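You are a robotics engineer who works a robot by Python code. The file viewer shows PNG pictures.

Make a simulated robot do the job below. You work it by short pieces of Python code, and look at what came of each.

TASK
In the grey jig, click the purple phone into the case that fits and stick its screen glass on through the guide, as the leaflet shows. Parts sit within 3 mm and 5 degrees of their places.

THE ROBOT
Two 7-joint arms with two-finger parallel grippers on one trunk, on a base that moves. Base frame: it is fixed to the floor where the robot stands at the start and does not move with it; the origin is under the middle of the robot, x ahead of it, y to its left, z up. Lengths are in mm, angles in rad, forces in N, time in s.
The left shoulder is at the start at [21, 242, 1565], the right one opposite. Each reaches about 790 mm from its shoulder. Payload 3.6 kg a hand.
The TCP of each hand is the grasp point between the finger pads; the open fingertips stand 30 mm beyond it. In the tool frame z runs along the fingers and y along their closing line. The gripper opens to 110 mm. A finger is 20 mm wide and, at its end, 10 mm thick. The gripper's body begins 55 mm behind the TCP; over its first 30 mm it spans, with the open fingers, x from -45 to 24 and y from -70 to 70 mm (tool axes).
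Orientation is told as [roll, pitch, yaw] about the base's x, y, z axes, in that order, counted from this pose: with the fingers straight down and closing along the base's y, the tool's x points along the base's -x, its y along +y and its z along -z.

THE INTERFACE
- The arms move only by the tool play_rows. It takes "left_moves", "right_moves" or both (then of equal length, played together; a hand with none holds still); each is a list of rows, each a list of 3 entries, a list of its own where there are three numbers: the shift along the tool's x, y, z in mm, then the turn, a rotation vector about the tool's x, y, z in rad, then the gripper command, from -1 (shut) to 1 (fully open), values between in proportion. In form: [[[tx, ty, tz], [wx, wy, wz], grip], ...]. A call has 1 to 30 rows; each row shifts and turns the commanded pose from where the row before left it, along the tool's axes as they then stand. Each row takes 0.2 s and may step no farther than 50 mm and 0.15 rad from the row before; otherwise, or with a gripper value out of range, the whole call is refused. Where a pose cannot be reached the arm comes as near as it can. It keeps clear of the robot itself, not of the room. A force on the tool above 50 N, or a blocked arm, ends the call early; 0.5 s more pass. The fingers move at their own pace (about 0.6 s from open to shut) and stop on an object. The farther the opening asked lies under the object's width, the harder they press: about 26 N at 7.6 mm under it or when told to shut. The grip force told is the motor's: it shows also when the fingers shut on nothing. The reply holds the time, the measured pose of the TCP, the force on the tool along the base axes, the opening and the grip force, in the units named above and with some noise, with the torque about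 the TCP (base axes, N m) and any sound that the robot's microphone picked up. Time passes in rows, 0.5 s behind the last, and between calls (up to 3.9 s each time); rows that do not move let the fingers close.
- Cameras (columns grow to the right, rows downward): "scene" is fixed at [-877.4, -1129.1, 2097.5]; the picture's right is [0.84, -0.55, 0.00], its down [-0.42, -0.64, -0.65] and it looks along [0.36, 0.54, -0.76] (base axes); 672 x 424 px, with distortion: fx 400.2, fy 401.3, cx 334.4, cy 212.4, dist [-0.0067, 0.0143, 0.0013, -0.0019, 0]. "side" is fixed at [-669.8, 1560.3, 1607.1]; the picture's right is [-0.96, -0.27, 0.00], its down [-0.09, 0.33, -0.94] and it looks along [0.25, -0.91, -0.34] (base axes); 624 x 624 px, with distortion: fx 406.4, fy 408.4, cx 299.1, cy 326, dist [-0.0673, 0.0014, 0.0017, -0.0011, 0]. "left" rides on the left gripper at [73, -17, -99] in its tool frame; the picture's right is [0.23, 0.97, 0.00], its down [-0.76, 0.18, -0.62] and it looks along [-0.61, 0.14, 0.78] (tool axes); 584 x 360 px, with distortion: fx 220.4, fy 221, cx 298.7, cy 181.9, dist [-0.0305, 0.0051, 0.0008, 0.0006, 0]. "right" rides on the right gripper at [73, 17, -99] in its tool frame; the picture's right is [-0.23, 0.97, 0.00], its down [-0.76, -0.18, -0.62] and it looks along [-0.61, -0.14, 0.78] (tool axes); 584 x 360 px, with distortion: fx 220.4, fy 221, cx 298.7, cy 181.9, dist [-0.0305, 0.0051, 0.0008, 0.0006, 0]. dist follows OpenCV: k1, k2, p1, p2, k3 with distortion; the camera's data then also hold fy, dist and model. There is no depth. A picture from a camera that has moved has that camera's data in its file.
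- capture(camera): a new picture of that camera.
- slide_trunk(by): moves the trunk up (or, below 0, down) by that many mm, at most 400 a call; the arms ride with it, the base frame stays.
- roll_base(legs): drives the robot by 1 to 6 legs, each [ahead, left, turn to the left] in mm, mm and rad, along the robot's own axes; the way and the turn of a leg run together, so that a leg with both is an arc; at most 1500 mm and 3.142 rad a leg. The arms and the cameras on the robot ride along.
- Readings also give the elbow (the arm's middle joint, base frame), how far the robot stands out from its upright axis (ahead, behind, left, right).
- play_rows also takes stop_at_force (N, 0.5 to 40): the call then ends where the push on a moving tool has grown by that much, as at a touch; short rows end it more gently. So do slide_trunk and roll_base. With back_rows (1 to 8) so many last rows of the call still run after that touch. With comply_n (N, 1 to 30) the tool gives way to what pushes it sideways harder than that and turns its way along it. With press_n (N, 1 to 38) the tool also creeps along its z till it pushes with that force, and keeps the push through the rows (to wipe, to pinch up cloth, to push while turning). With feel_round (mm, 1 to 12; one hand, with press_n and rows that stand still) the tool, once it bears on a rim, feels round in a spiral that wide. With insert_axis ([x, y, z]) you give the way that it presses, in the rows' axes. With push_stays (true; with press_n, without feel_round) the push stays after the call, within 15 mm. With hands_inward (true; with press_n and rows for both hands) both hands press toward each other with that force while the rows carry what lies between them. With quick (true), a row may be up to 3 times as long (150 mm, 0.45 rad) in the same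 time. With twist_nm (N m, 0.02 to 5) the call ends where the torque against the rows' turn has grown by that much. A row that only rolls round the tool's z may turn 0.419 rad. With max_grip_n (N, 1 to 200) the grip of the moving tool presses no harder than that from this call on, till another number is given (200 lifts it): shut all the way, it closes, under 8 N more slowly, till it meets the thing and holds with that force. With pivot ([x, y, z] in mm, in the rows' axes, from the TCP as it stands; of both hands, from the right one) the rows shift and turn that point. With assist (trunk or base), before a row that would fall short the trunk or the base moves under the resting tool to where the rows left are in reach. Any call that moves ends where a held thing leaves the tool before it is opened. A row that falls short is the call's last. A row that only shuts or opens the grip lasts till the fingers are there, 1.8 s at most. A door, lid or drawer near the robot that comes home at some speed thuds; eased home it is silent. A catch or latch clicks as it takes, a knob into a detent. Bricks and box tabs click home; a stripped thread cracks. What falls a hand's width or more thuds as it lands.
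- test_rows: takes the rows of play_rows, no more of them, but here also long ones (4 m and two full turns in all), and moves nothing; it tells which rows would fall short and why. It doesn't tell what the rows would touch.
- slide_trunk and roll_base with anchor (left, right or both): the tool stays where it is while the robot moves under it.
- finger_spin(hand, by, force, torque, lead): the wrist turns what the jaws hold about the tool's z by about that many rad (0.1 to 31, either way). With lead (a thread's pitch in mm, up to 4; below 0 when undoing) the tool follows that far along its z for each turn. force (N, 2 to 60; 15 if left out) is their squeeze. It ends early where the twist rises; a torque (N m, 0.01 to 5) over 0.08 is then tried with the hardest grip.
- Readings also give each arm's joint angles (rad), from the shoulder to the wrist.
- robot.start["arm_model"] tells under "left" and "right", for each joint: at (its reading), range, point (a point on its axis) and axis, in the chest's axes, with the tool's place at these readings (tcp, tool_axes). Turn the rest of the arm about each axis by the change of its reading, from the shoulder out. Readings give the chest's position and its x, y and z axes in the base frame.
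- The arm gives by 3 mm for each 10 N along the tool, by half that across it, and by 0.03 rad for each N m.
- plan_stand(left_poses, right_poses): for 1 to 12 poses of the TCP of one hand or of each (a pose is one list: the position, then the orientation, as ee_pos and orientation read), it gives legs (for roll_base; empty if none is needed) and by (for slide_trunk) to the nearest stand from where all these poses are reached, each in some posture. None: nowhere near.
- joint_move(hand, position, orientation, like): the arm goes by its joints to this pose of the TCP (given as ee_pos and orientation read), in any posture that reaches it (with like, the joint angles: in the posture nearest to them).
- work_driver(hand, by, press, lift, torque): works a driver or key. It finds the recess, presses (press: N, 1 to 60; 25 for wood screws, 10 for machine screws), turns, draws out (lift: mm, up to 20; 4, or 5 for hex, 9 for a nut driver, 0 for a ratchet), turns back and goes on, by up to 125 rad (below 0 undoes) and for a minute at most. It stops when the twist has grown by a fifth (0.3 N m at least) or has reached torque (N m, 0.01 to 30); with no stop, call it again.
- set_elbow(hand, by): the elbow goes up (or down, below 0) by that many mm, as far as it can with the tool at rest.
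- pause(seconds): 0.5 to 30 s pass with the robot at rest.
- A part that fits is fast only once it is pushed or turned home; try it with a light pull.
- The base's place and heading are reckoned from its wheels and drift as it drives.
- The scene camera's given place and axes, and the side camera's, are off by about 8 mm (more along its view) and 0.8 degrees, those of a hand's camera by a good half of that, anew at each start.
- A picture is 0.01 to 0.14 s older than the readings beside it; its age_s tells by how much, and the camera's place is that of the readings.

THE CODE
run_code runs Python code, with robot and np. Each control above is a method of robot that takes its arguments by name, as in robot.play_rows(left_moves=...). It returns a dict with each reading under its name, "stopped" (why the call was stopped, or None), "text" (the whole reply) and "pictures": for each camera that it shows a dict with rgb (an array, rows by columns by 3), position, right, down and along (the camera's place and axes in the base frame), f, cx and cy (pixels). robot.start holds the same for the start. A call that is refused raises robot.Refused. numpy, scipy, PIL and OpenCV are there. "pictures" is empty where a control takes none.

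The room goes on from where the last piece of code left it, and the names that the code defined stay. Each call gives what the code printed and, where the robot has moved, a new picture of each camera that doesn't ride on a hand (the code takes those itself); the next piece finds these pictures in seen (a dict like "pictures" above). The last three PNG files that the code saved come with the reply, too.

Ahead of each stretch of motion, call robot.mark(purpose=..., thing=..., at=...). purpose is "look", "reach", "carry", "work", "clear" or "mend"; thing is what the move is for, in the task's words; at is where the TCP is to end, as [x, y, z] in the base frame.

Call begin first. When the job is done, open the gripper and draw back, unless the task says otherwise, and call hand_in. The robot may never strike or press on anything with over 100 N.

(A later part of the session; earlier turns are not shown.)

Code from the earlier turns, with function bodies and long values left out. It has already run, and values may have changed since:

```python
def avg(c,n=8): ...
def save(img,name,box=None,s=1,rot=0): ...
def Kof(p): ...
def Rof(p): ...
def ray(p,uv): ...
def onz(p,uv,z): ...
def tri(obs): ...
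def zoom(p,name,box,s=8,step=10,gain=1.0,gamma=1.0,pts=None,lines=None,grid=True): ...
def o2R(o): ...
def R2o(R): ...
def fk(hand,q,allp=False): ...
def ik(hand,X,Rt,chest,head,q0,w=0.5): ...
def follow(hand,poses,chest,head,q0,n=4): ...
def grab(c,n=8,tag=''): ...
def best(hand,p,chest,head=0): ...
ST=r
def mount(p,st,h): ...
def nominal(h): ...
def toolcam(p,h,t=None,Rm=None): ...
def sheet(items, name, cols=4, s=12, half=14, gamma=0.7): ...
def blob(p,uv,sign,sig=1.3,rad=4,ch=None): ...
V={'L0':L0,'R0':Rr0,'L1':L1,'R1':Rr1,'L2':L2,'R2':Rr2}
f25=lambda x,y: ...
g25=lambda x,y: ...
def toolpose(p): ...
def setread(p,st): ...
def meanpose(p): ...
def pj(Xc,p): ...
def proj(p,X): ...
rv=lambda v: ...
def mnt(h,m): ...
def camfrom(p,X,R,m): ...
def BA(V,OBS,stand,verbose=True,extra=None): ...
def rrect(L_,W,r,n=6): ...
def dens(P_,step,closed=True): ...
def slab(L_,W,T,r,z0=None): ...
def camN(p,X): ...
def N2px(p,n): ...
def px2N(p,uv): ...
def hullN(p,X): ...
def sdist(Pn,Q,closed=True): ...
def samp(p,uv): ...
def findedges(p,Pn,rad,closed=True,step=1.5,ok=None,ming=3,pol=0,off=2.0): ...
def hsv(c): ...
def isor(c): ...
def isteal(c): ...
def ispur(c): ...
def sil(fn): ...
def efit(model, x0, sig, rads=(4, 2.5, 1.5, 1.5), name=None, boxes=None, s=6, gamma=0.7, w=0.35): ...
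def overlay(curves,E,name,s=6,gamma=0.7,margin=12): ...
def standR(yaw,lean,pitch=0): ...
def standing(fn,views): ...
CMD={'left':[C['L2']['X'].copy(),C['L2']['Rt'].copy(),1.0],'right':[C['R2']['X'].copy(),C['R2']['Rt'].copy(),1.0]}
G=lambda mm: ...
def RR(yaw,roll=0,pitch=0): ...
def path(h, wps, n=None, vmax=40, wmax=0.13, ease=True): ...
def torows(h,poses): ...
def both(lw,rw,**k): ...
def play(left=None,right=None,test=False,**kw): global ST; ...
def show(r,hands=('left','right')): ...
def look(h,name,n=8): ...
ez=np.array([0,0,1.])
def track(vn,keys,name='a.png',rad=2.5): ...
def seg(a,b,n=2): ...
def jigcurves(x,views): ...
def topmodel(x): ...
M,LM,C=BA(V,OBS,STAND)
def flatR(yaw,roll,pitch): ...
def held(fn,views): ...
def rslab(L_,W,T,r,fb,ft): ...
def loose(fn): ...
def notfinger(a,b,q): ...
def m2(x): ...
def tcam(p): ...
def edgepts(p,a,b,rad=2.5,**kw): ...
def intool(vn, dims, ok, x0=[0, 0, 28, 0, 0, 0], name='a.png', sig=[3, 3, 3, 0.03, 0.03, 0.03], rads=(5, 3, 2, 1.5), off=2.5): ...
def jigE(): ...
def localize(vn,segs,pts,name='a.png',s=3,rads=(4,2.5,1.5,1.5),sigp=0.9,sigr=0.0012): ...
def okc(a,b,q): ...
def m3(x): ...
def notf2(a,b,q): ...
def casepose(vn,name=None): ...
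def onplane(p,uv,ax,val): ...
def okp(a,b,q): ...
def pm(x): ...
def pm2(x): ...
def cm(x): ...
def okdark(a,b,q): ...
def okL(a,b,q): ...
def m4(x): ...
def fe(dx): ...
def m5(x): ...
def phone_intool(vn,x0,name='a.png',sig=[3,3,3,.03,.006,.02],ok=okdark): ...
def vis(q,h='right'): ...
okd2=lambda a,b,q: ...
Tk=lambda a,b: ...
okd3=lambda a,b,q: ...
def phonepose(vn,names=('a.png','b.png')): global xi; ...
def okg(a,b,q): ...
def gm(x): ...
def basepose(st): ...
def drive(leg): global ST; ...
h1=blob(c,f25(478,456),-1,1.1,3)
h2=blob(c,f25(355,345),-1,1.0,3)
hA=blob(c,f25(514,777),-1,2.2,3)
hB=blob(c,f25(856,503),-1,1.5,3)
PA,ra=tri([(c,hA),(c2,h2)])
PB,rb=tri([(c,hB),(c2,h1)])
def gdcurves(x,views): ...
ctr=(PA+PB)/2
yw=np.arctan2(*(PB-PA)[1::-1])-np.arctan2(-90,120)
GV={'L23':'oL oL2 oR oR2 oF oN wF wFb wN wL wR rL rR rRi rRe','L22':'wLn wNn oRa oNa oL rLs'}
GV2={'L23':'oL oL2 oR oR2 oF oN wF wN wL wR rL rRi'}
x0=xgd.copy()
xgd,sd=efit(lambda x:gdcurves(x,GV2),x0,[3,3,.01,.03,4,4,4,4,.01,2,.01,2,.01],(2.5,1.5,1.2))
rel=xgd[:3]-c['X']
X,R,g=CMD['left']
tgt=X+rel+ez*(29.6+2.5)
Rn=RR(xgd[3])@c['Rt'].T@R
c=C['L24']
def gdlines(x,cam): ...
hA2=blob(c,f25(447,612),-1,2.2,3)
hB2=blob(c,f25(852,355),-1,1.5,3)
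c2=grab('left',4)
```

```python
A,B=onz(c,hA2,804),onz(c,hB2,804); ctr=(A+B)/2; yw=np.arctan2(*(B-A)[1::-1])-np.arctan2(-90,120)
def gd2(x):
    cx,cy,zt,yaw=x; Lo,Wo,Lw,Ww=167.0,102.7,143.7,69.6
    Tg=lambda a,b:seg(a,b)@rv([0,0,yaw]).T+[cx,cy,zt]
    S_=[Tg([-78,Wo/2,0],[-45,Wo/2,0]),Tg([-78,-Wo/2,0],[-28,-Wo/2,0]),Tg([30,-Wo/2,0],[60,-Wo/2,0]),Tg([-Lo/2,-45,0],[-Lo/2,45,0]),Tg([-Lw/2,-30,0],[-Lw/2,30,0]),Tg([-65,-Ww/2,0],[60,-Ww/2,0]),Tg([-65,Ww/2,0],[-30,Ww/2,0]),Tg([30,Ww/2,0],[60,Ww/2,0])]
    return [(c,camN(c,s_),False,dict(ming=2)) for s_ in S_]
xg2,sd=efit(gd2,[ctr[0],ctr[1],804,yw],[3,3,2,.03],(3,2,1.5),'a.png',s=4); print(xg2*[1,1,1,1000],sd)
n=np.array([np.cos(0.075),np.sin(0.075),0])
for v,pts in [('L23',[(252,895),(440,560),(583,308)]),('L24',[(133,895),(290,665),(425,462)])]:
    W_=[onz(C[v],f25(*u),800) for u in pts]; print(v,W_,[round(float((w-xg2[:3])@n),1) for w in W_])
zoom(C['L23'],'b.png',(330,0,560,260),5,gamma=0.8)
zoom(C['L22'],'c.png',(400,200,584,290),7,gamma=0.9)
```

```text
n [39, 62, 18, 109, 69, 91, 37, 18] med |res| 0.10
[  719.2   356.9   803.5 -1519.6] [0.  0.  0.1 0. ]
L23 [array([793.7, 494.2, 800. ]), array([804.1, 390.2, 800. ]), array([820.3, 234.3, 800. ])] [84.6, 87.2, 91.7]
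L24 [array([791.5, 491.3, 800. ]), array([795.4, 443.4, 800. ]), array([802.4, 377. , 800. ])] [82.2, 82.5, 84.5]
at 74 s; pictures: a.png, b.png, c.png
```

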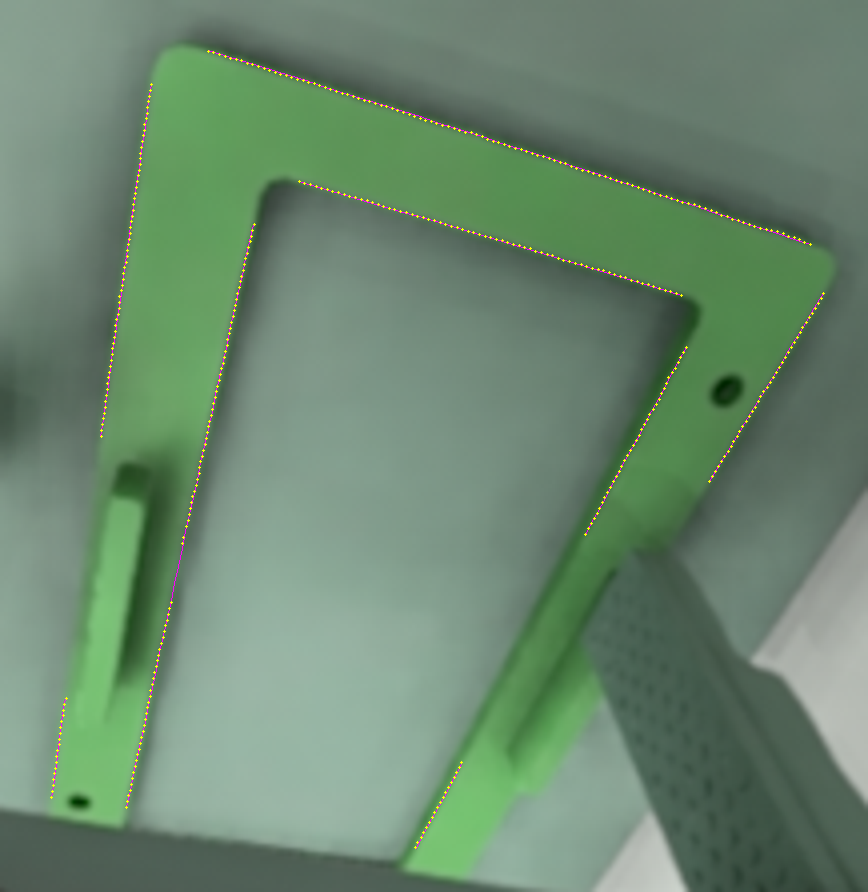

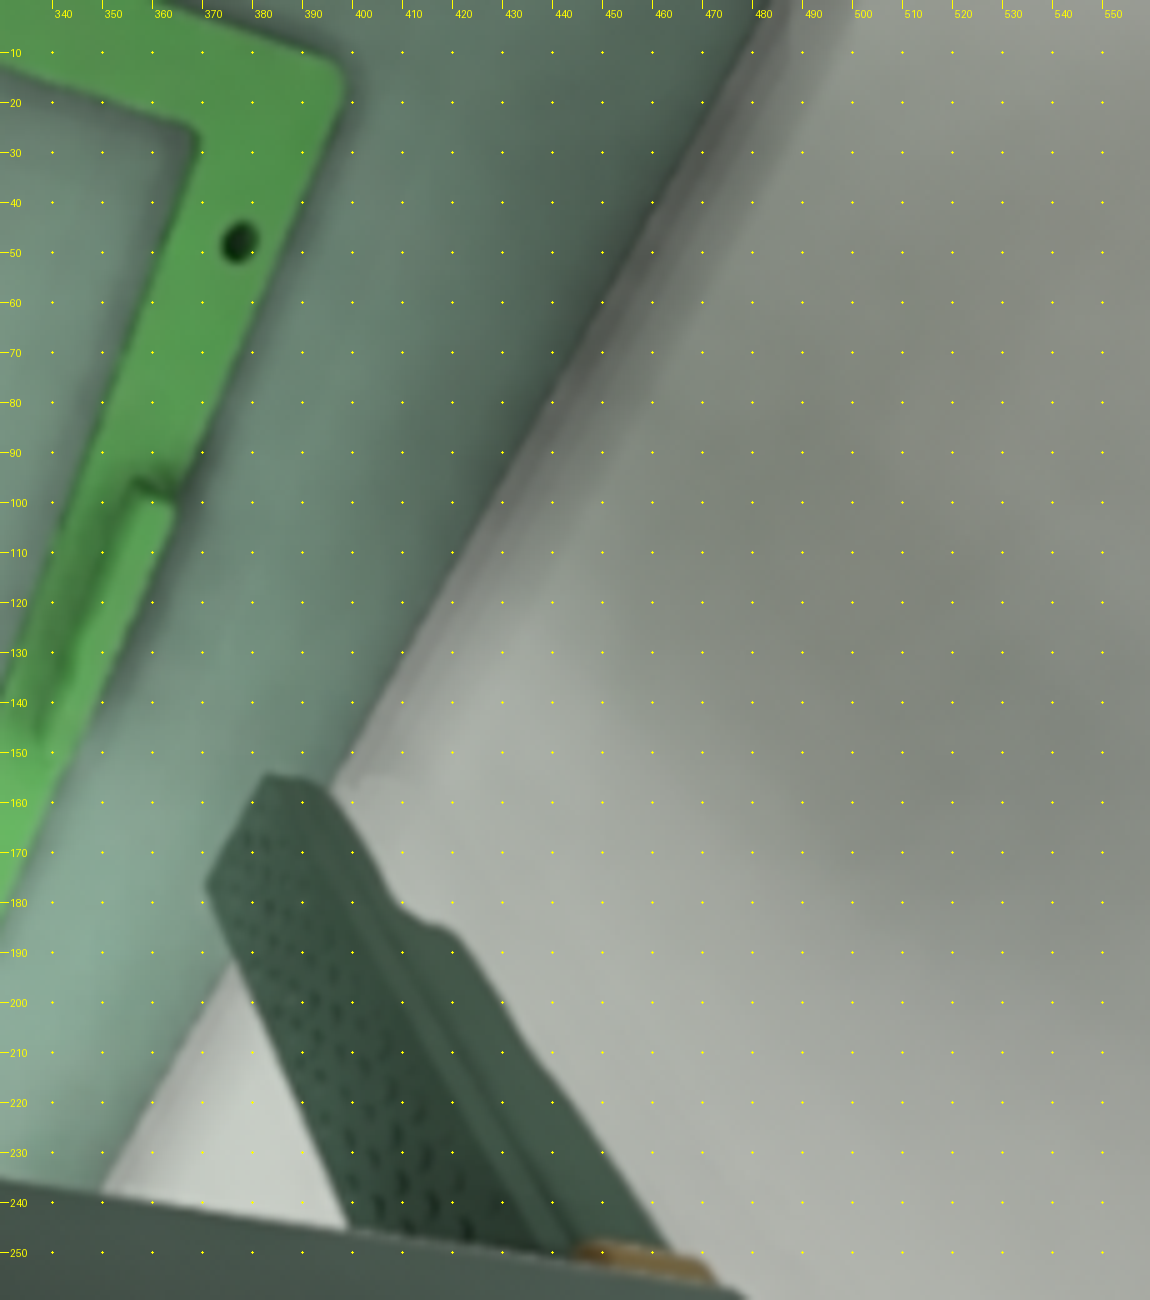

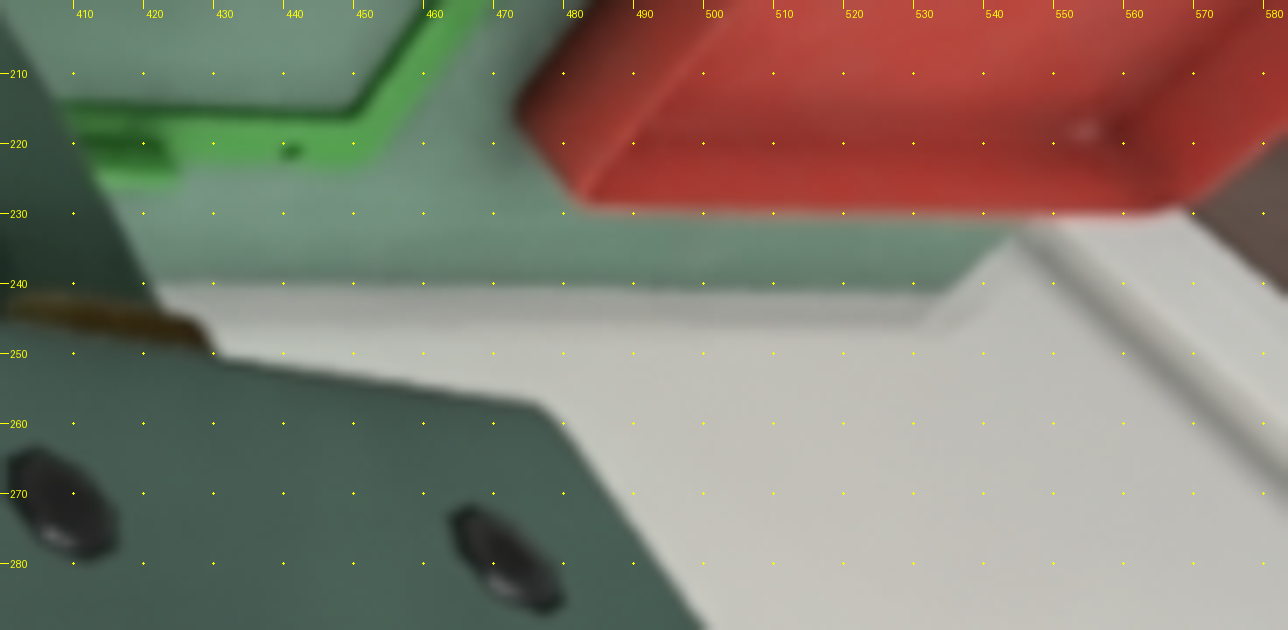

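```python
X,R,g=CMD['left']
robot.mark(purpose='mend',thing='guide',at=[719.2,356.9,836])
play(left=[(X+ez*10,R,g),(X+ez*22,R,g)])
Rn=rv([0,0,xg2[3]-xgd[3]])@R
hov=np.array([719.2-1.8,356.9,852.])
r=play(left=path('left',[(hov,Rn,G(107))],vmax=14),stop_at_force=5)
c=look('left','L25'); save(c,'a.png',None,2.5,180)
xg3,sd=efit(gd2,xg2,[3,3,2,.03],(4,2,1.5),'b.png',s=4); print(xg3*[1,1,1,1000],'rel',xg3[:3]-c['X'],R2o(c['Rt'])*1000)
```

```text
t 75.7 stopped: None
  left [696.1 383.4 855.3] d [ 1.   1.5 -0.6] drot [ 2.1 -2.6  1.7] F [1.2, 0.0, -0.2] T [-0.05, 0.02, 0.03] open 106.3 0.0 q [0.65, 0.51, -0.62, 0.86, 1.2, -1.53, -0.8]
  right [ 471.9 -225.4  964.4] d [-1.3  0.6 -0.6] drot [-2.9  1.3  2. ] F [0.5, -0.1, -0.3] T [0.0, -0.01, -0.01] open 21.7 0.1 q [0.71, 0.88, -1.12, 1.89, 1.52, -1.77, -0.19]
  >> left joints allow a turn about the tool's z of: [2.094, -4.712]
t 77.6 stopped: None
  left [718.8 356.6 853.9] d [ 1.4 -0.3  1.9] drot [-0.3  3.3  2. ] F [0.2, -0.2, -0.8] T [0.0, 0.0, 0.0] open 106.3 0.1 q [0.78, 0.39, -0.64, 0.63, 1.15, -1.46, -0.9]
  right [ 471.9 -225.3  964.4] d [-1.3  0.7 -0.6] drot [-2.9  1.3  2. ] F [0.2, 0.4, 0.6] T [0.02, 0.0, -0.01] open 21.7 0.0 q [0.71, 0.88, -1.12, 1.89, 1.52, -1.77, -0.19]
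  >> left joints allow a turn about the tool's z of: [2.094, -4.014]
n [49, 49, 22, 12, 52, 125, 46, 19] med |res| 0.10
[  716.2   359.2   803.8 -1521.4] rel [ -2.7   1.9 -49.9] [   -3.4    -0.5 -1519.2]
at 78 s; pictures: scene, side, a.png, b.png
```

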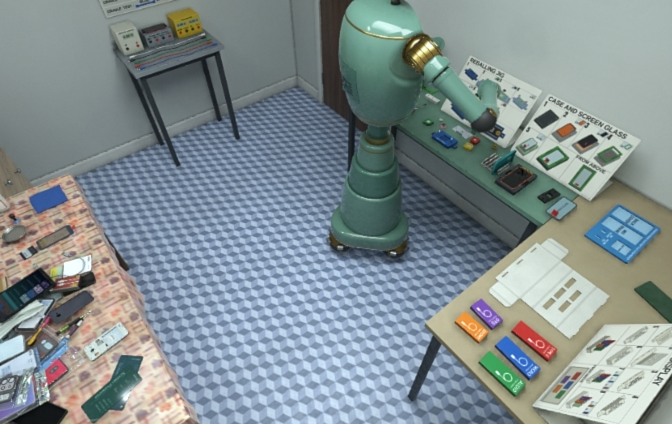

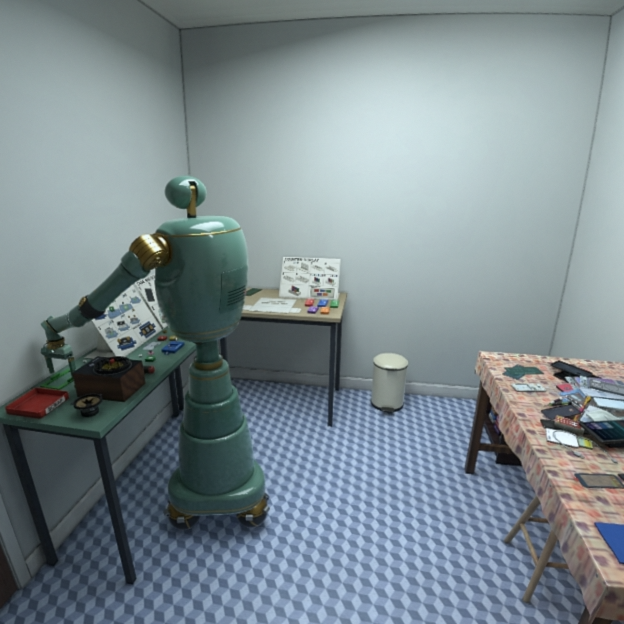

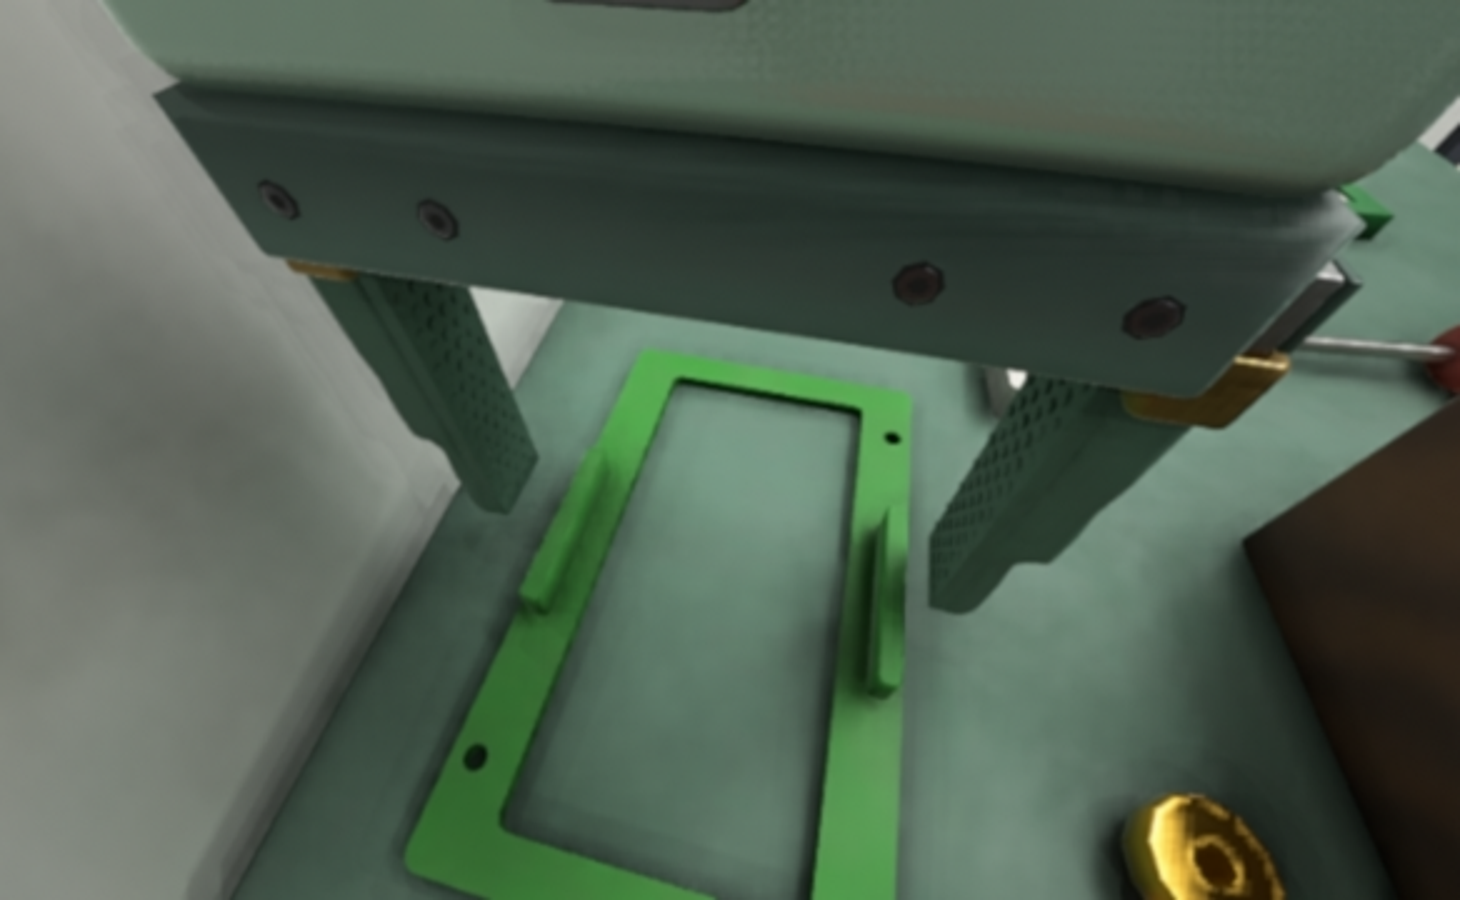

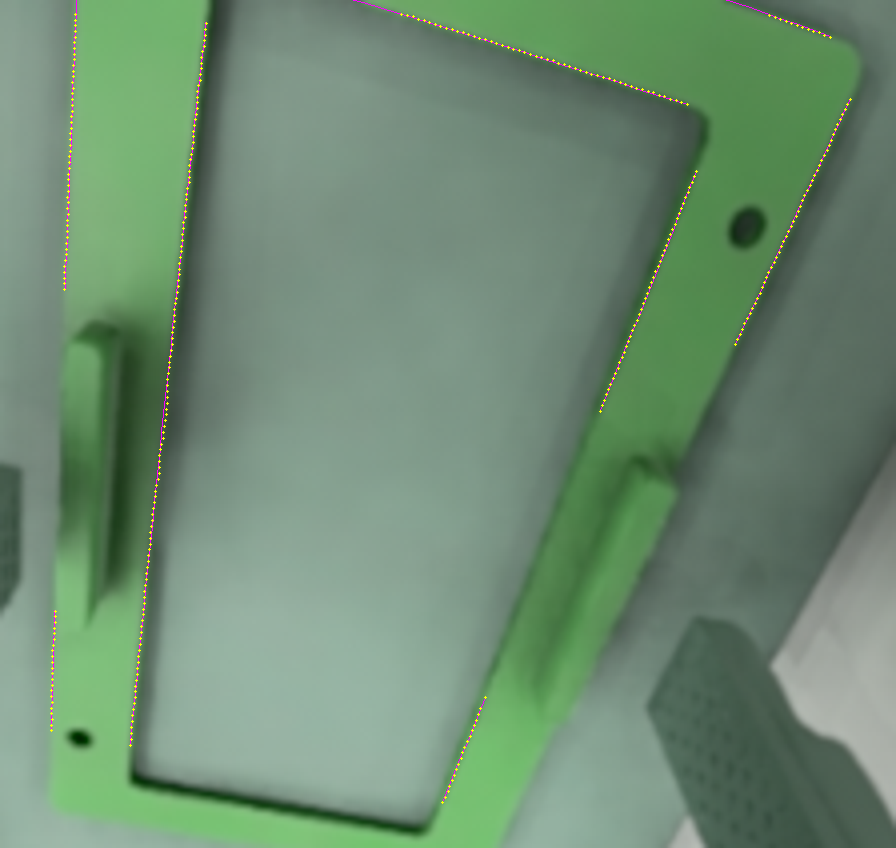

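```python
X,R,g=CMD['left']; rel=xg3[:3]-c['X']
tgt=X+rel+ez*(29.6+2.5); Rn=RR(xg3[3])@c['Rt'].T@R
robot.mark(purpose='reach',thing='guide',at=[716.2,359.2,836])
a=path('left',[(X+rel*[1,1,0]-ez*6,Rn,G(107)),(tgt,Rn,G(106))],vmax=6)
r=play(left=a,test=True)
if 'every row' in r['text']:
    r=play(left=a,stop_at_force=5)
    if not r['stopped']:
        play(left=[(tgt,Rn,G(97)),(tgt,Rn,G(90)),(tgt,Rn,G(85)),(tgt,Rn,G(85))])
    c=look('left','L26'); save(c,'a.png',None,2.5,180)
```

```text
every row is in reach
t 78.9 stopped: None
  left [716.4 358.7 836.1] d [ 1.7 -0.1  1.9] drot [-0.9  6.6  4.2] F [-0.3, 0.6, -0.6] T [-0.02, 0.0, 0.0] open 106.3 0.0 q [0.8, 0.35, -0.65, 0.49, 1.13, -1.36, -1.0]
  right [ 472.  -225.3  964.3] d [-1.2  0.7 -0.7] drot [-2.9  1.3  2. ] F [0.4, -0.6, -0.3] T [0.01, 0.0, -0.01] open 21.7 0.2 q [0.71, 0.88, -1.12, 1.89, 1.52, -1.77, -0.19]
  >> left joints allow a turn about the tool's z of: [1.92, -4.014]
t 80.3 stopped: None
  left [716.5 359.  835.8] d [1.8 0.2 1.6] drot [-2.5 -2.5  6.2] F [0.2, -0.1, 0.3] T [0.01, -0.01, 0.02] open 95.0 24.8 q [0.79, 0.36, -0.65, 0.5, 1.13, -1.36, -1.0]
  right [ 472.  -225.3  964.3] d [-1.2  0.7 -0.7] drot [-2.9  1.3  2. ] F [-0.5, -0.6, -0.1] T [0.02, 0.02, 0.01] open 21.7 0.0 q [0.71, 0.88, -1.12, 1.89, 1.52, -1.77, -0.19]
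  >> left_mean force: [-0.04, -0.03, 0.11]
  >> right_mean force: [0.22, 0.09, -0.06]
  >> left joints allow a turn about the tool's z of: [1.92, -4.014]
at 80 s; pictures: scene, side, a.png
```

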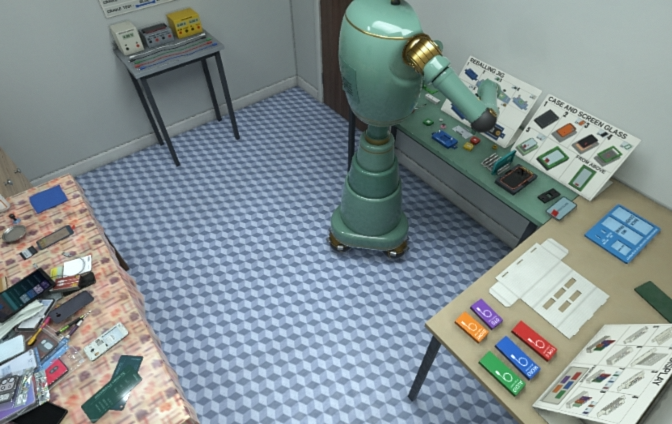

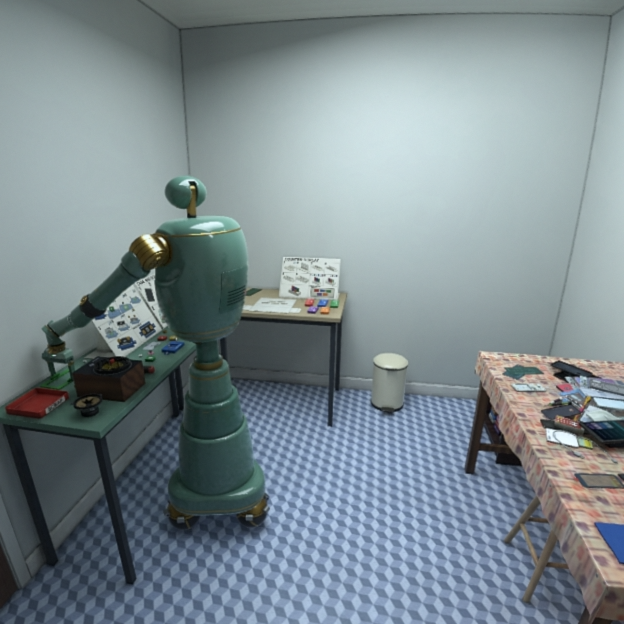

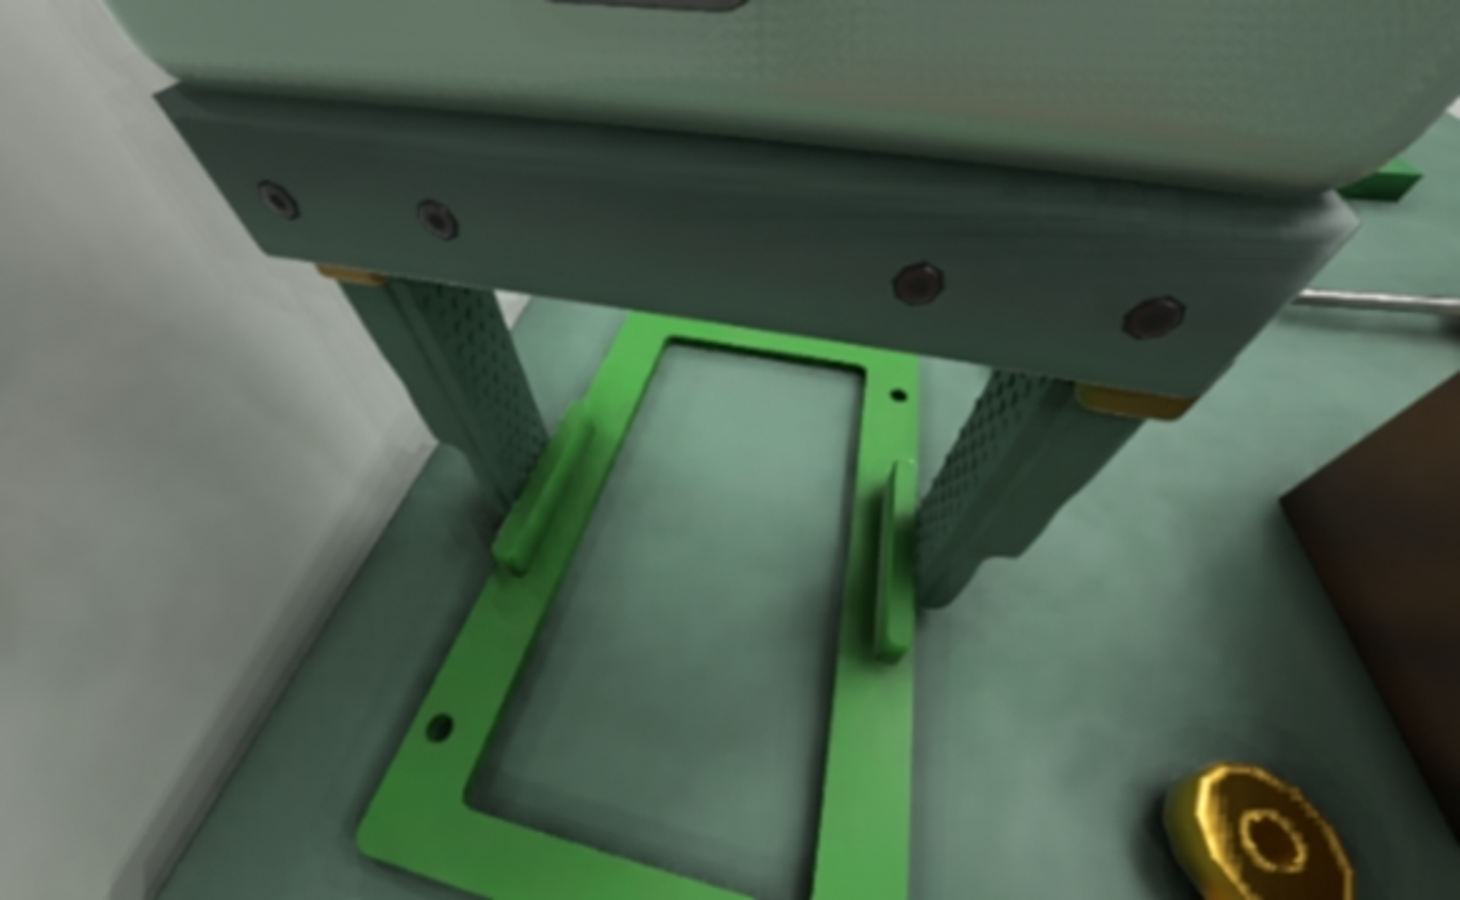

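```python
X,R,g=CMD['left']
robot.mark(purpose='carry',thing='guide',at=[517,-471.3,854])
a=path('left',[(X+ez*30+[-2,0,0],R,g),(np.array([682,338,945.]),RR(-1.42),g),(np.array([590,235,968.]),RR(-0.78),g),(np.array([549,5,965.]),RR(-0.095),g)],vmax=36)
for x,r_,g_ in a:
    K=np.array([[sx*84,sy*52,36] for sx in(1,-1) for sy in(1,-1)])@r_.T+x
    print(x,'maxx %.0f minz %.0f'%(K[:,0].max(),K[:,2].min()),'corner',K[K[:,0].argmax()][:2])
r=play(left=a,test=True)
```

```text
[713.8 358.8 852.1] maxx 770 minz 816 corner [769.8 277.3]
[708.1 356.7 888.6] maxx 765 minz 852 corner [764.9 275.8]
[695.1 347.9 926.2] maxx 755 minz 890 corner [755.2 269.5]
[680.  336.5 946.2] maxx 745 minz 910 corner [744.7 261.8]
[662.2 322.  953.9] maxx 733 minz 918 corner [733.4 253.6]
[641.1 303.4 960.1] maxx 721 minz 924 corner [720.6 244.7]
[619.8 281.5 964.6] maxx 707 minz 929 corner [707.1 235.2]
[601.4 257.3 967.2] maxx 695 minz 931 corner [694.6 224.4]
[588.9 232.  968. ] maxx 685 minz 932 corner [685.5 211.2]
[579.6 204.6 968. ] maxx 678 minz 932 corner [677.9 194.8]
[570.8 174.2 967.9] maxx 670 minz 932 corner [669.6 175.3]
[563.  141.  967.7] maxx 661 minz 932 corner [661.1 152.6]
[556.6 105.2 967.3] maxx 653 minz 931 corner [653.  126.8]
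[551.9  66.9 966.6] maxx 646 minz 931 corner [645.7  97.9]
[549.3  26.2 965.6] maxx 640 minz 930 corner [639.8  65.9]
[549.   5. 965.] maxx 638 minz 929 corner [637.6  48.8]
every row is in reach
at 80 s; pictures: scene, side
```

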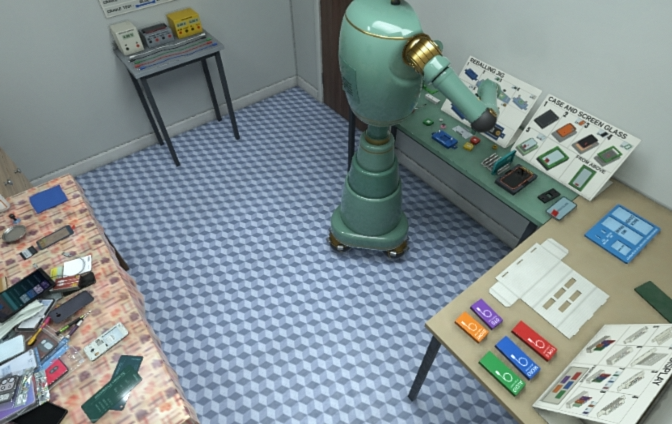

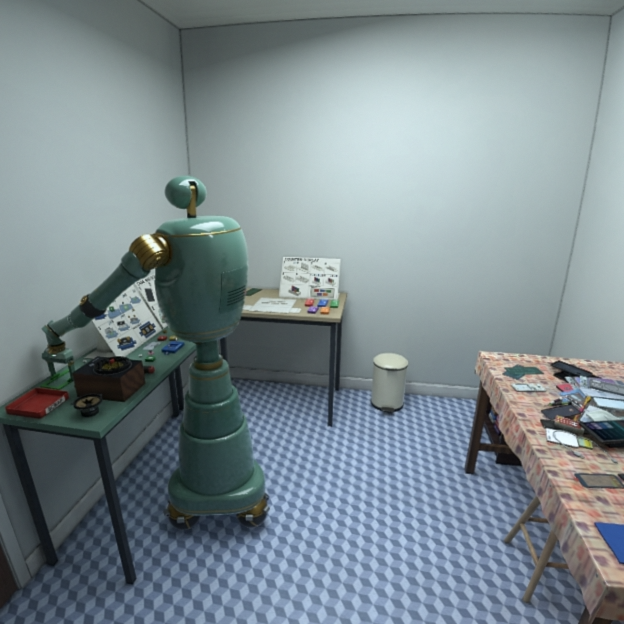

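```python
r=play(left=a)
c=look('left','L27'); save(c,'a.png',None,2.5,180)
```

```text
t 84.1 stopped: None
  left [549.3   4.7 969. ] d [ 0.3 -0.3  4. ] drot [-0.2 -2.   1. ] F [0.0, 0.3, -0.1] T [0.01, 0.01, 0.0] open 95.0 25.1 q [0.65, -0.04, -0.91, 1.39, 1.27, -2.26, 1.83]
  right [ 472.  -225.2  964.4] d [-1.2  0.8 -0.6] drot [-2.9  1.3  2. ] F [0.2, 0.3, -0.5] T [0.02, 0.0, -0.02] open 21.7 0.1 q [0.71, 0.88, -1.12, 1.89, 1.52, -1.77, -0.19]
  >> left joints allow a turn about the tool's z of: [4.887, -1.222]
at 84 s; pictures: scene, side, a.png
```

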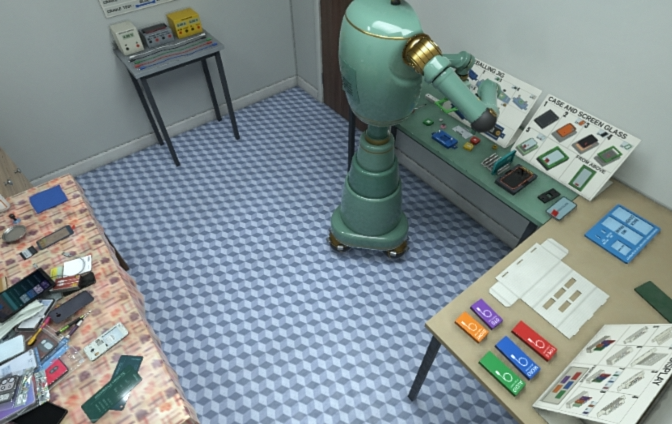

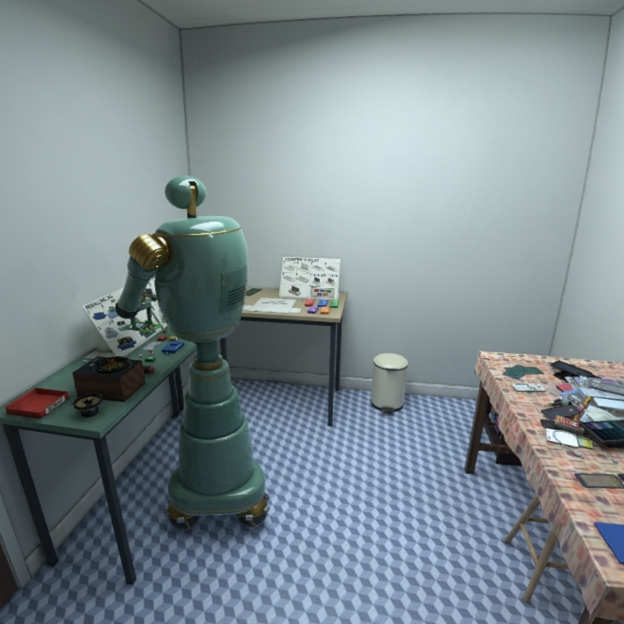

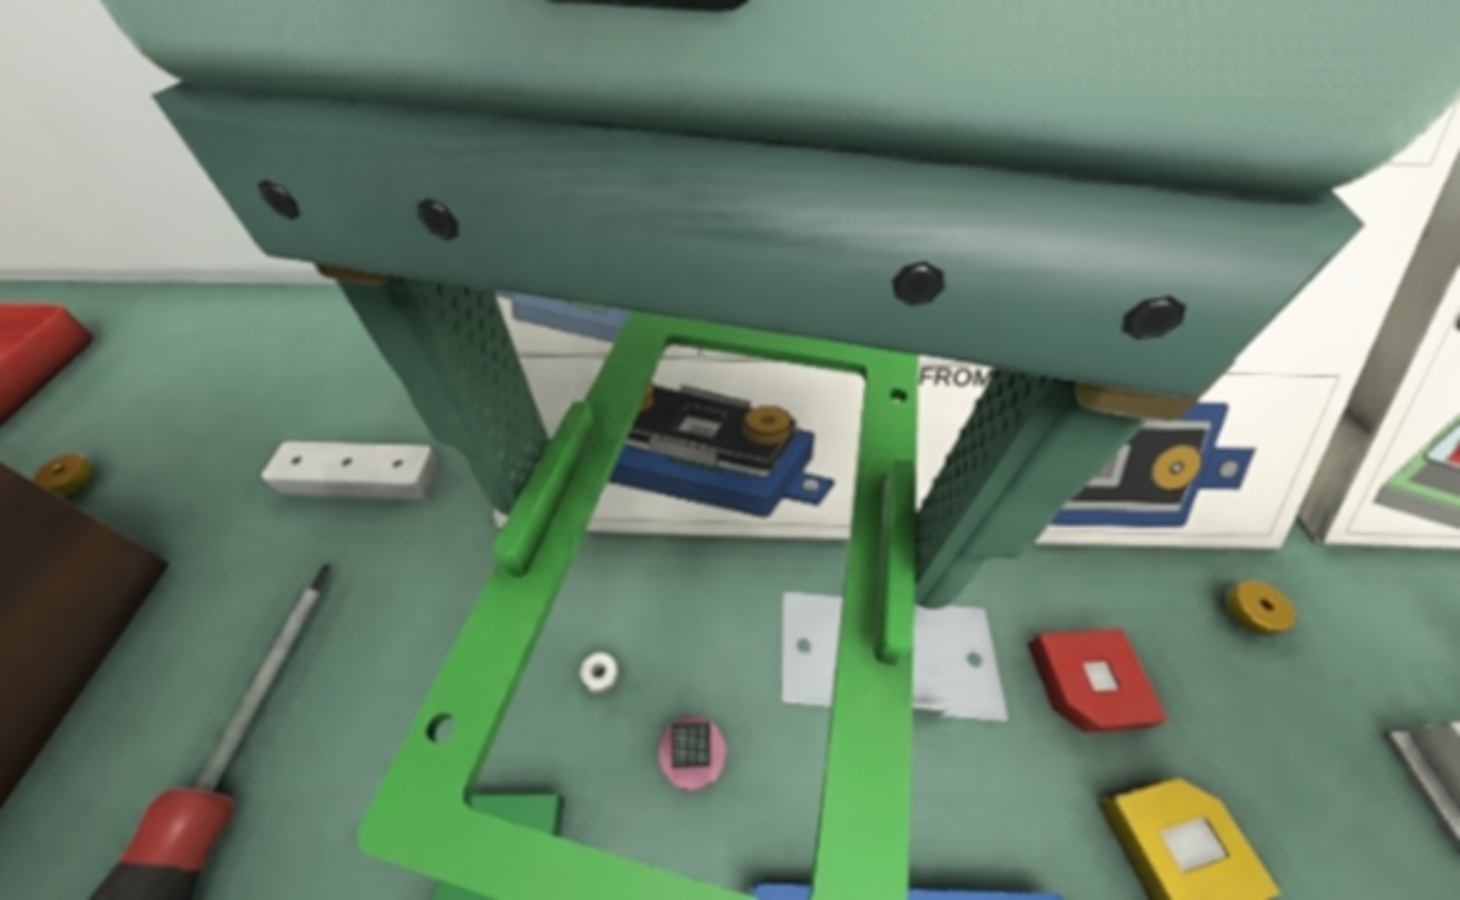

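```python
r=drive([7,-552,0.185])
c=look('left','L28'); d=look('right','R28')
save(c,'a.png',None,2.5,180); save(d,'b.png',None,2.5,180)
```

```text
[ 109.2 -450.1    0. ]
t 88.4 stopped: None
  left [ 520.6 -462.2  968.4] d [ 4.4 -2.2  3.4] drot [ 3.1 -0.7 -1. ] F [-0.5, -0.3, -0.8] T [0.02, 0.01, -0.01] open 95.0 25.4 q [0.65, -0.04, -0.91, 1.38, 1.27, -2.25, 1.82]
  right [ 488.1 -701.7  964.1] d [ 2.  -0.4 -0.9] drot [-1.1  0.9  5. ] F [-1.1, 0.9, 0.3] T [0.0, -0.02, -0.01] open 21.7 0.1 q [0.71, 0.88, -1.12, 1.89, 1.52, -1.77, -0.19]
at 88 s; pictures: scene, side, a.png, b.png
```

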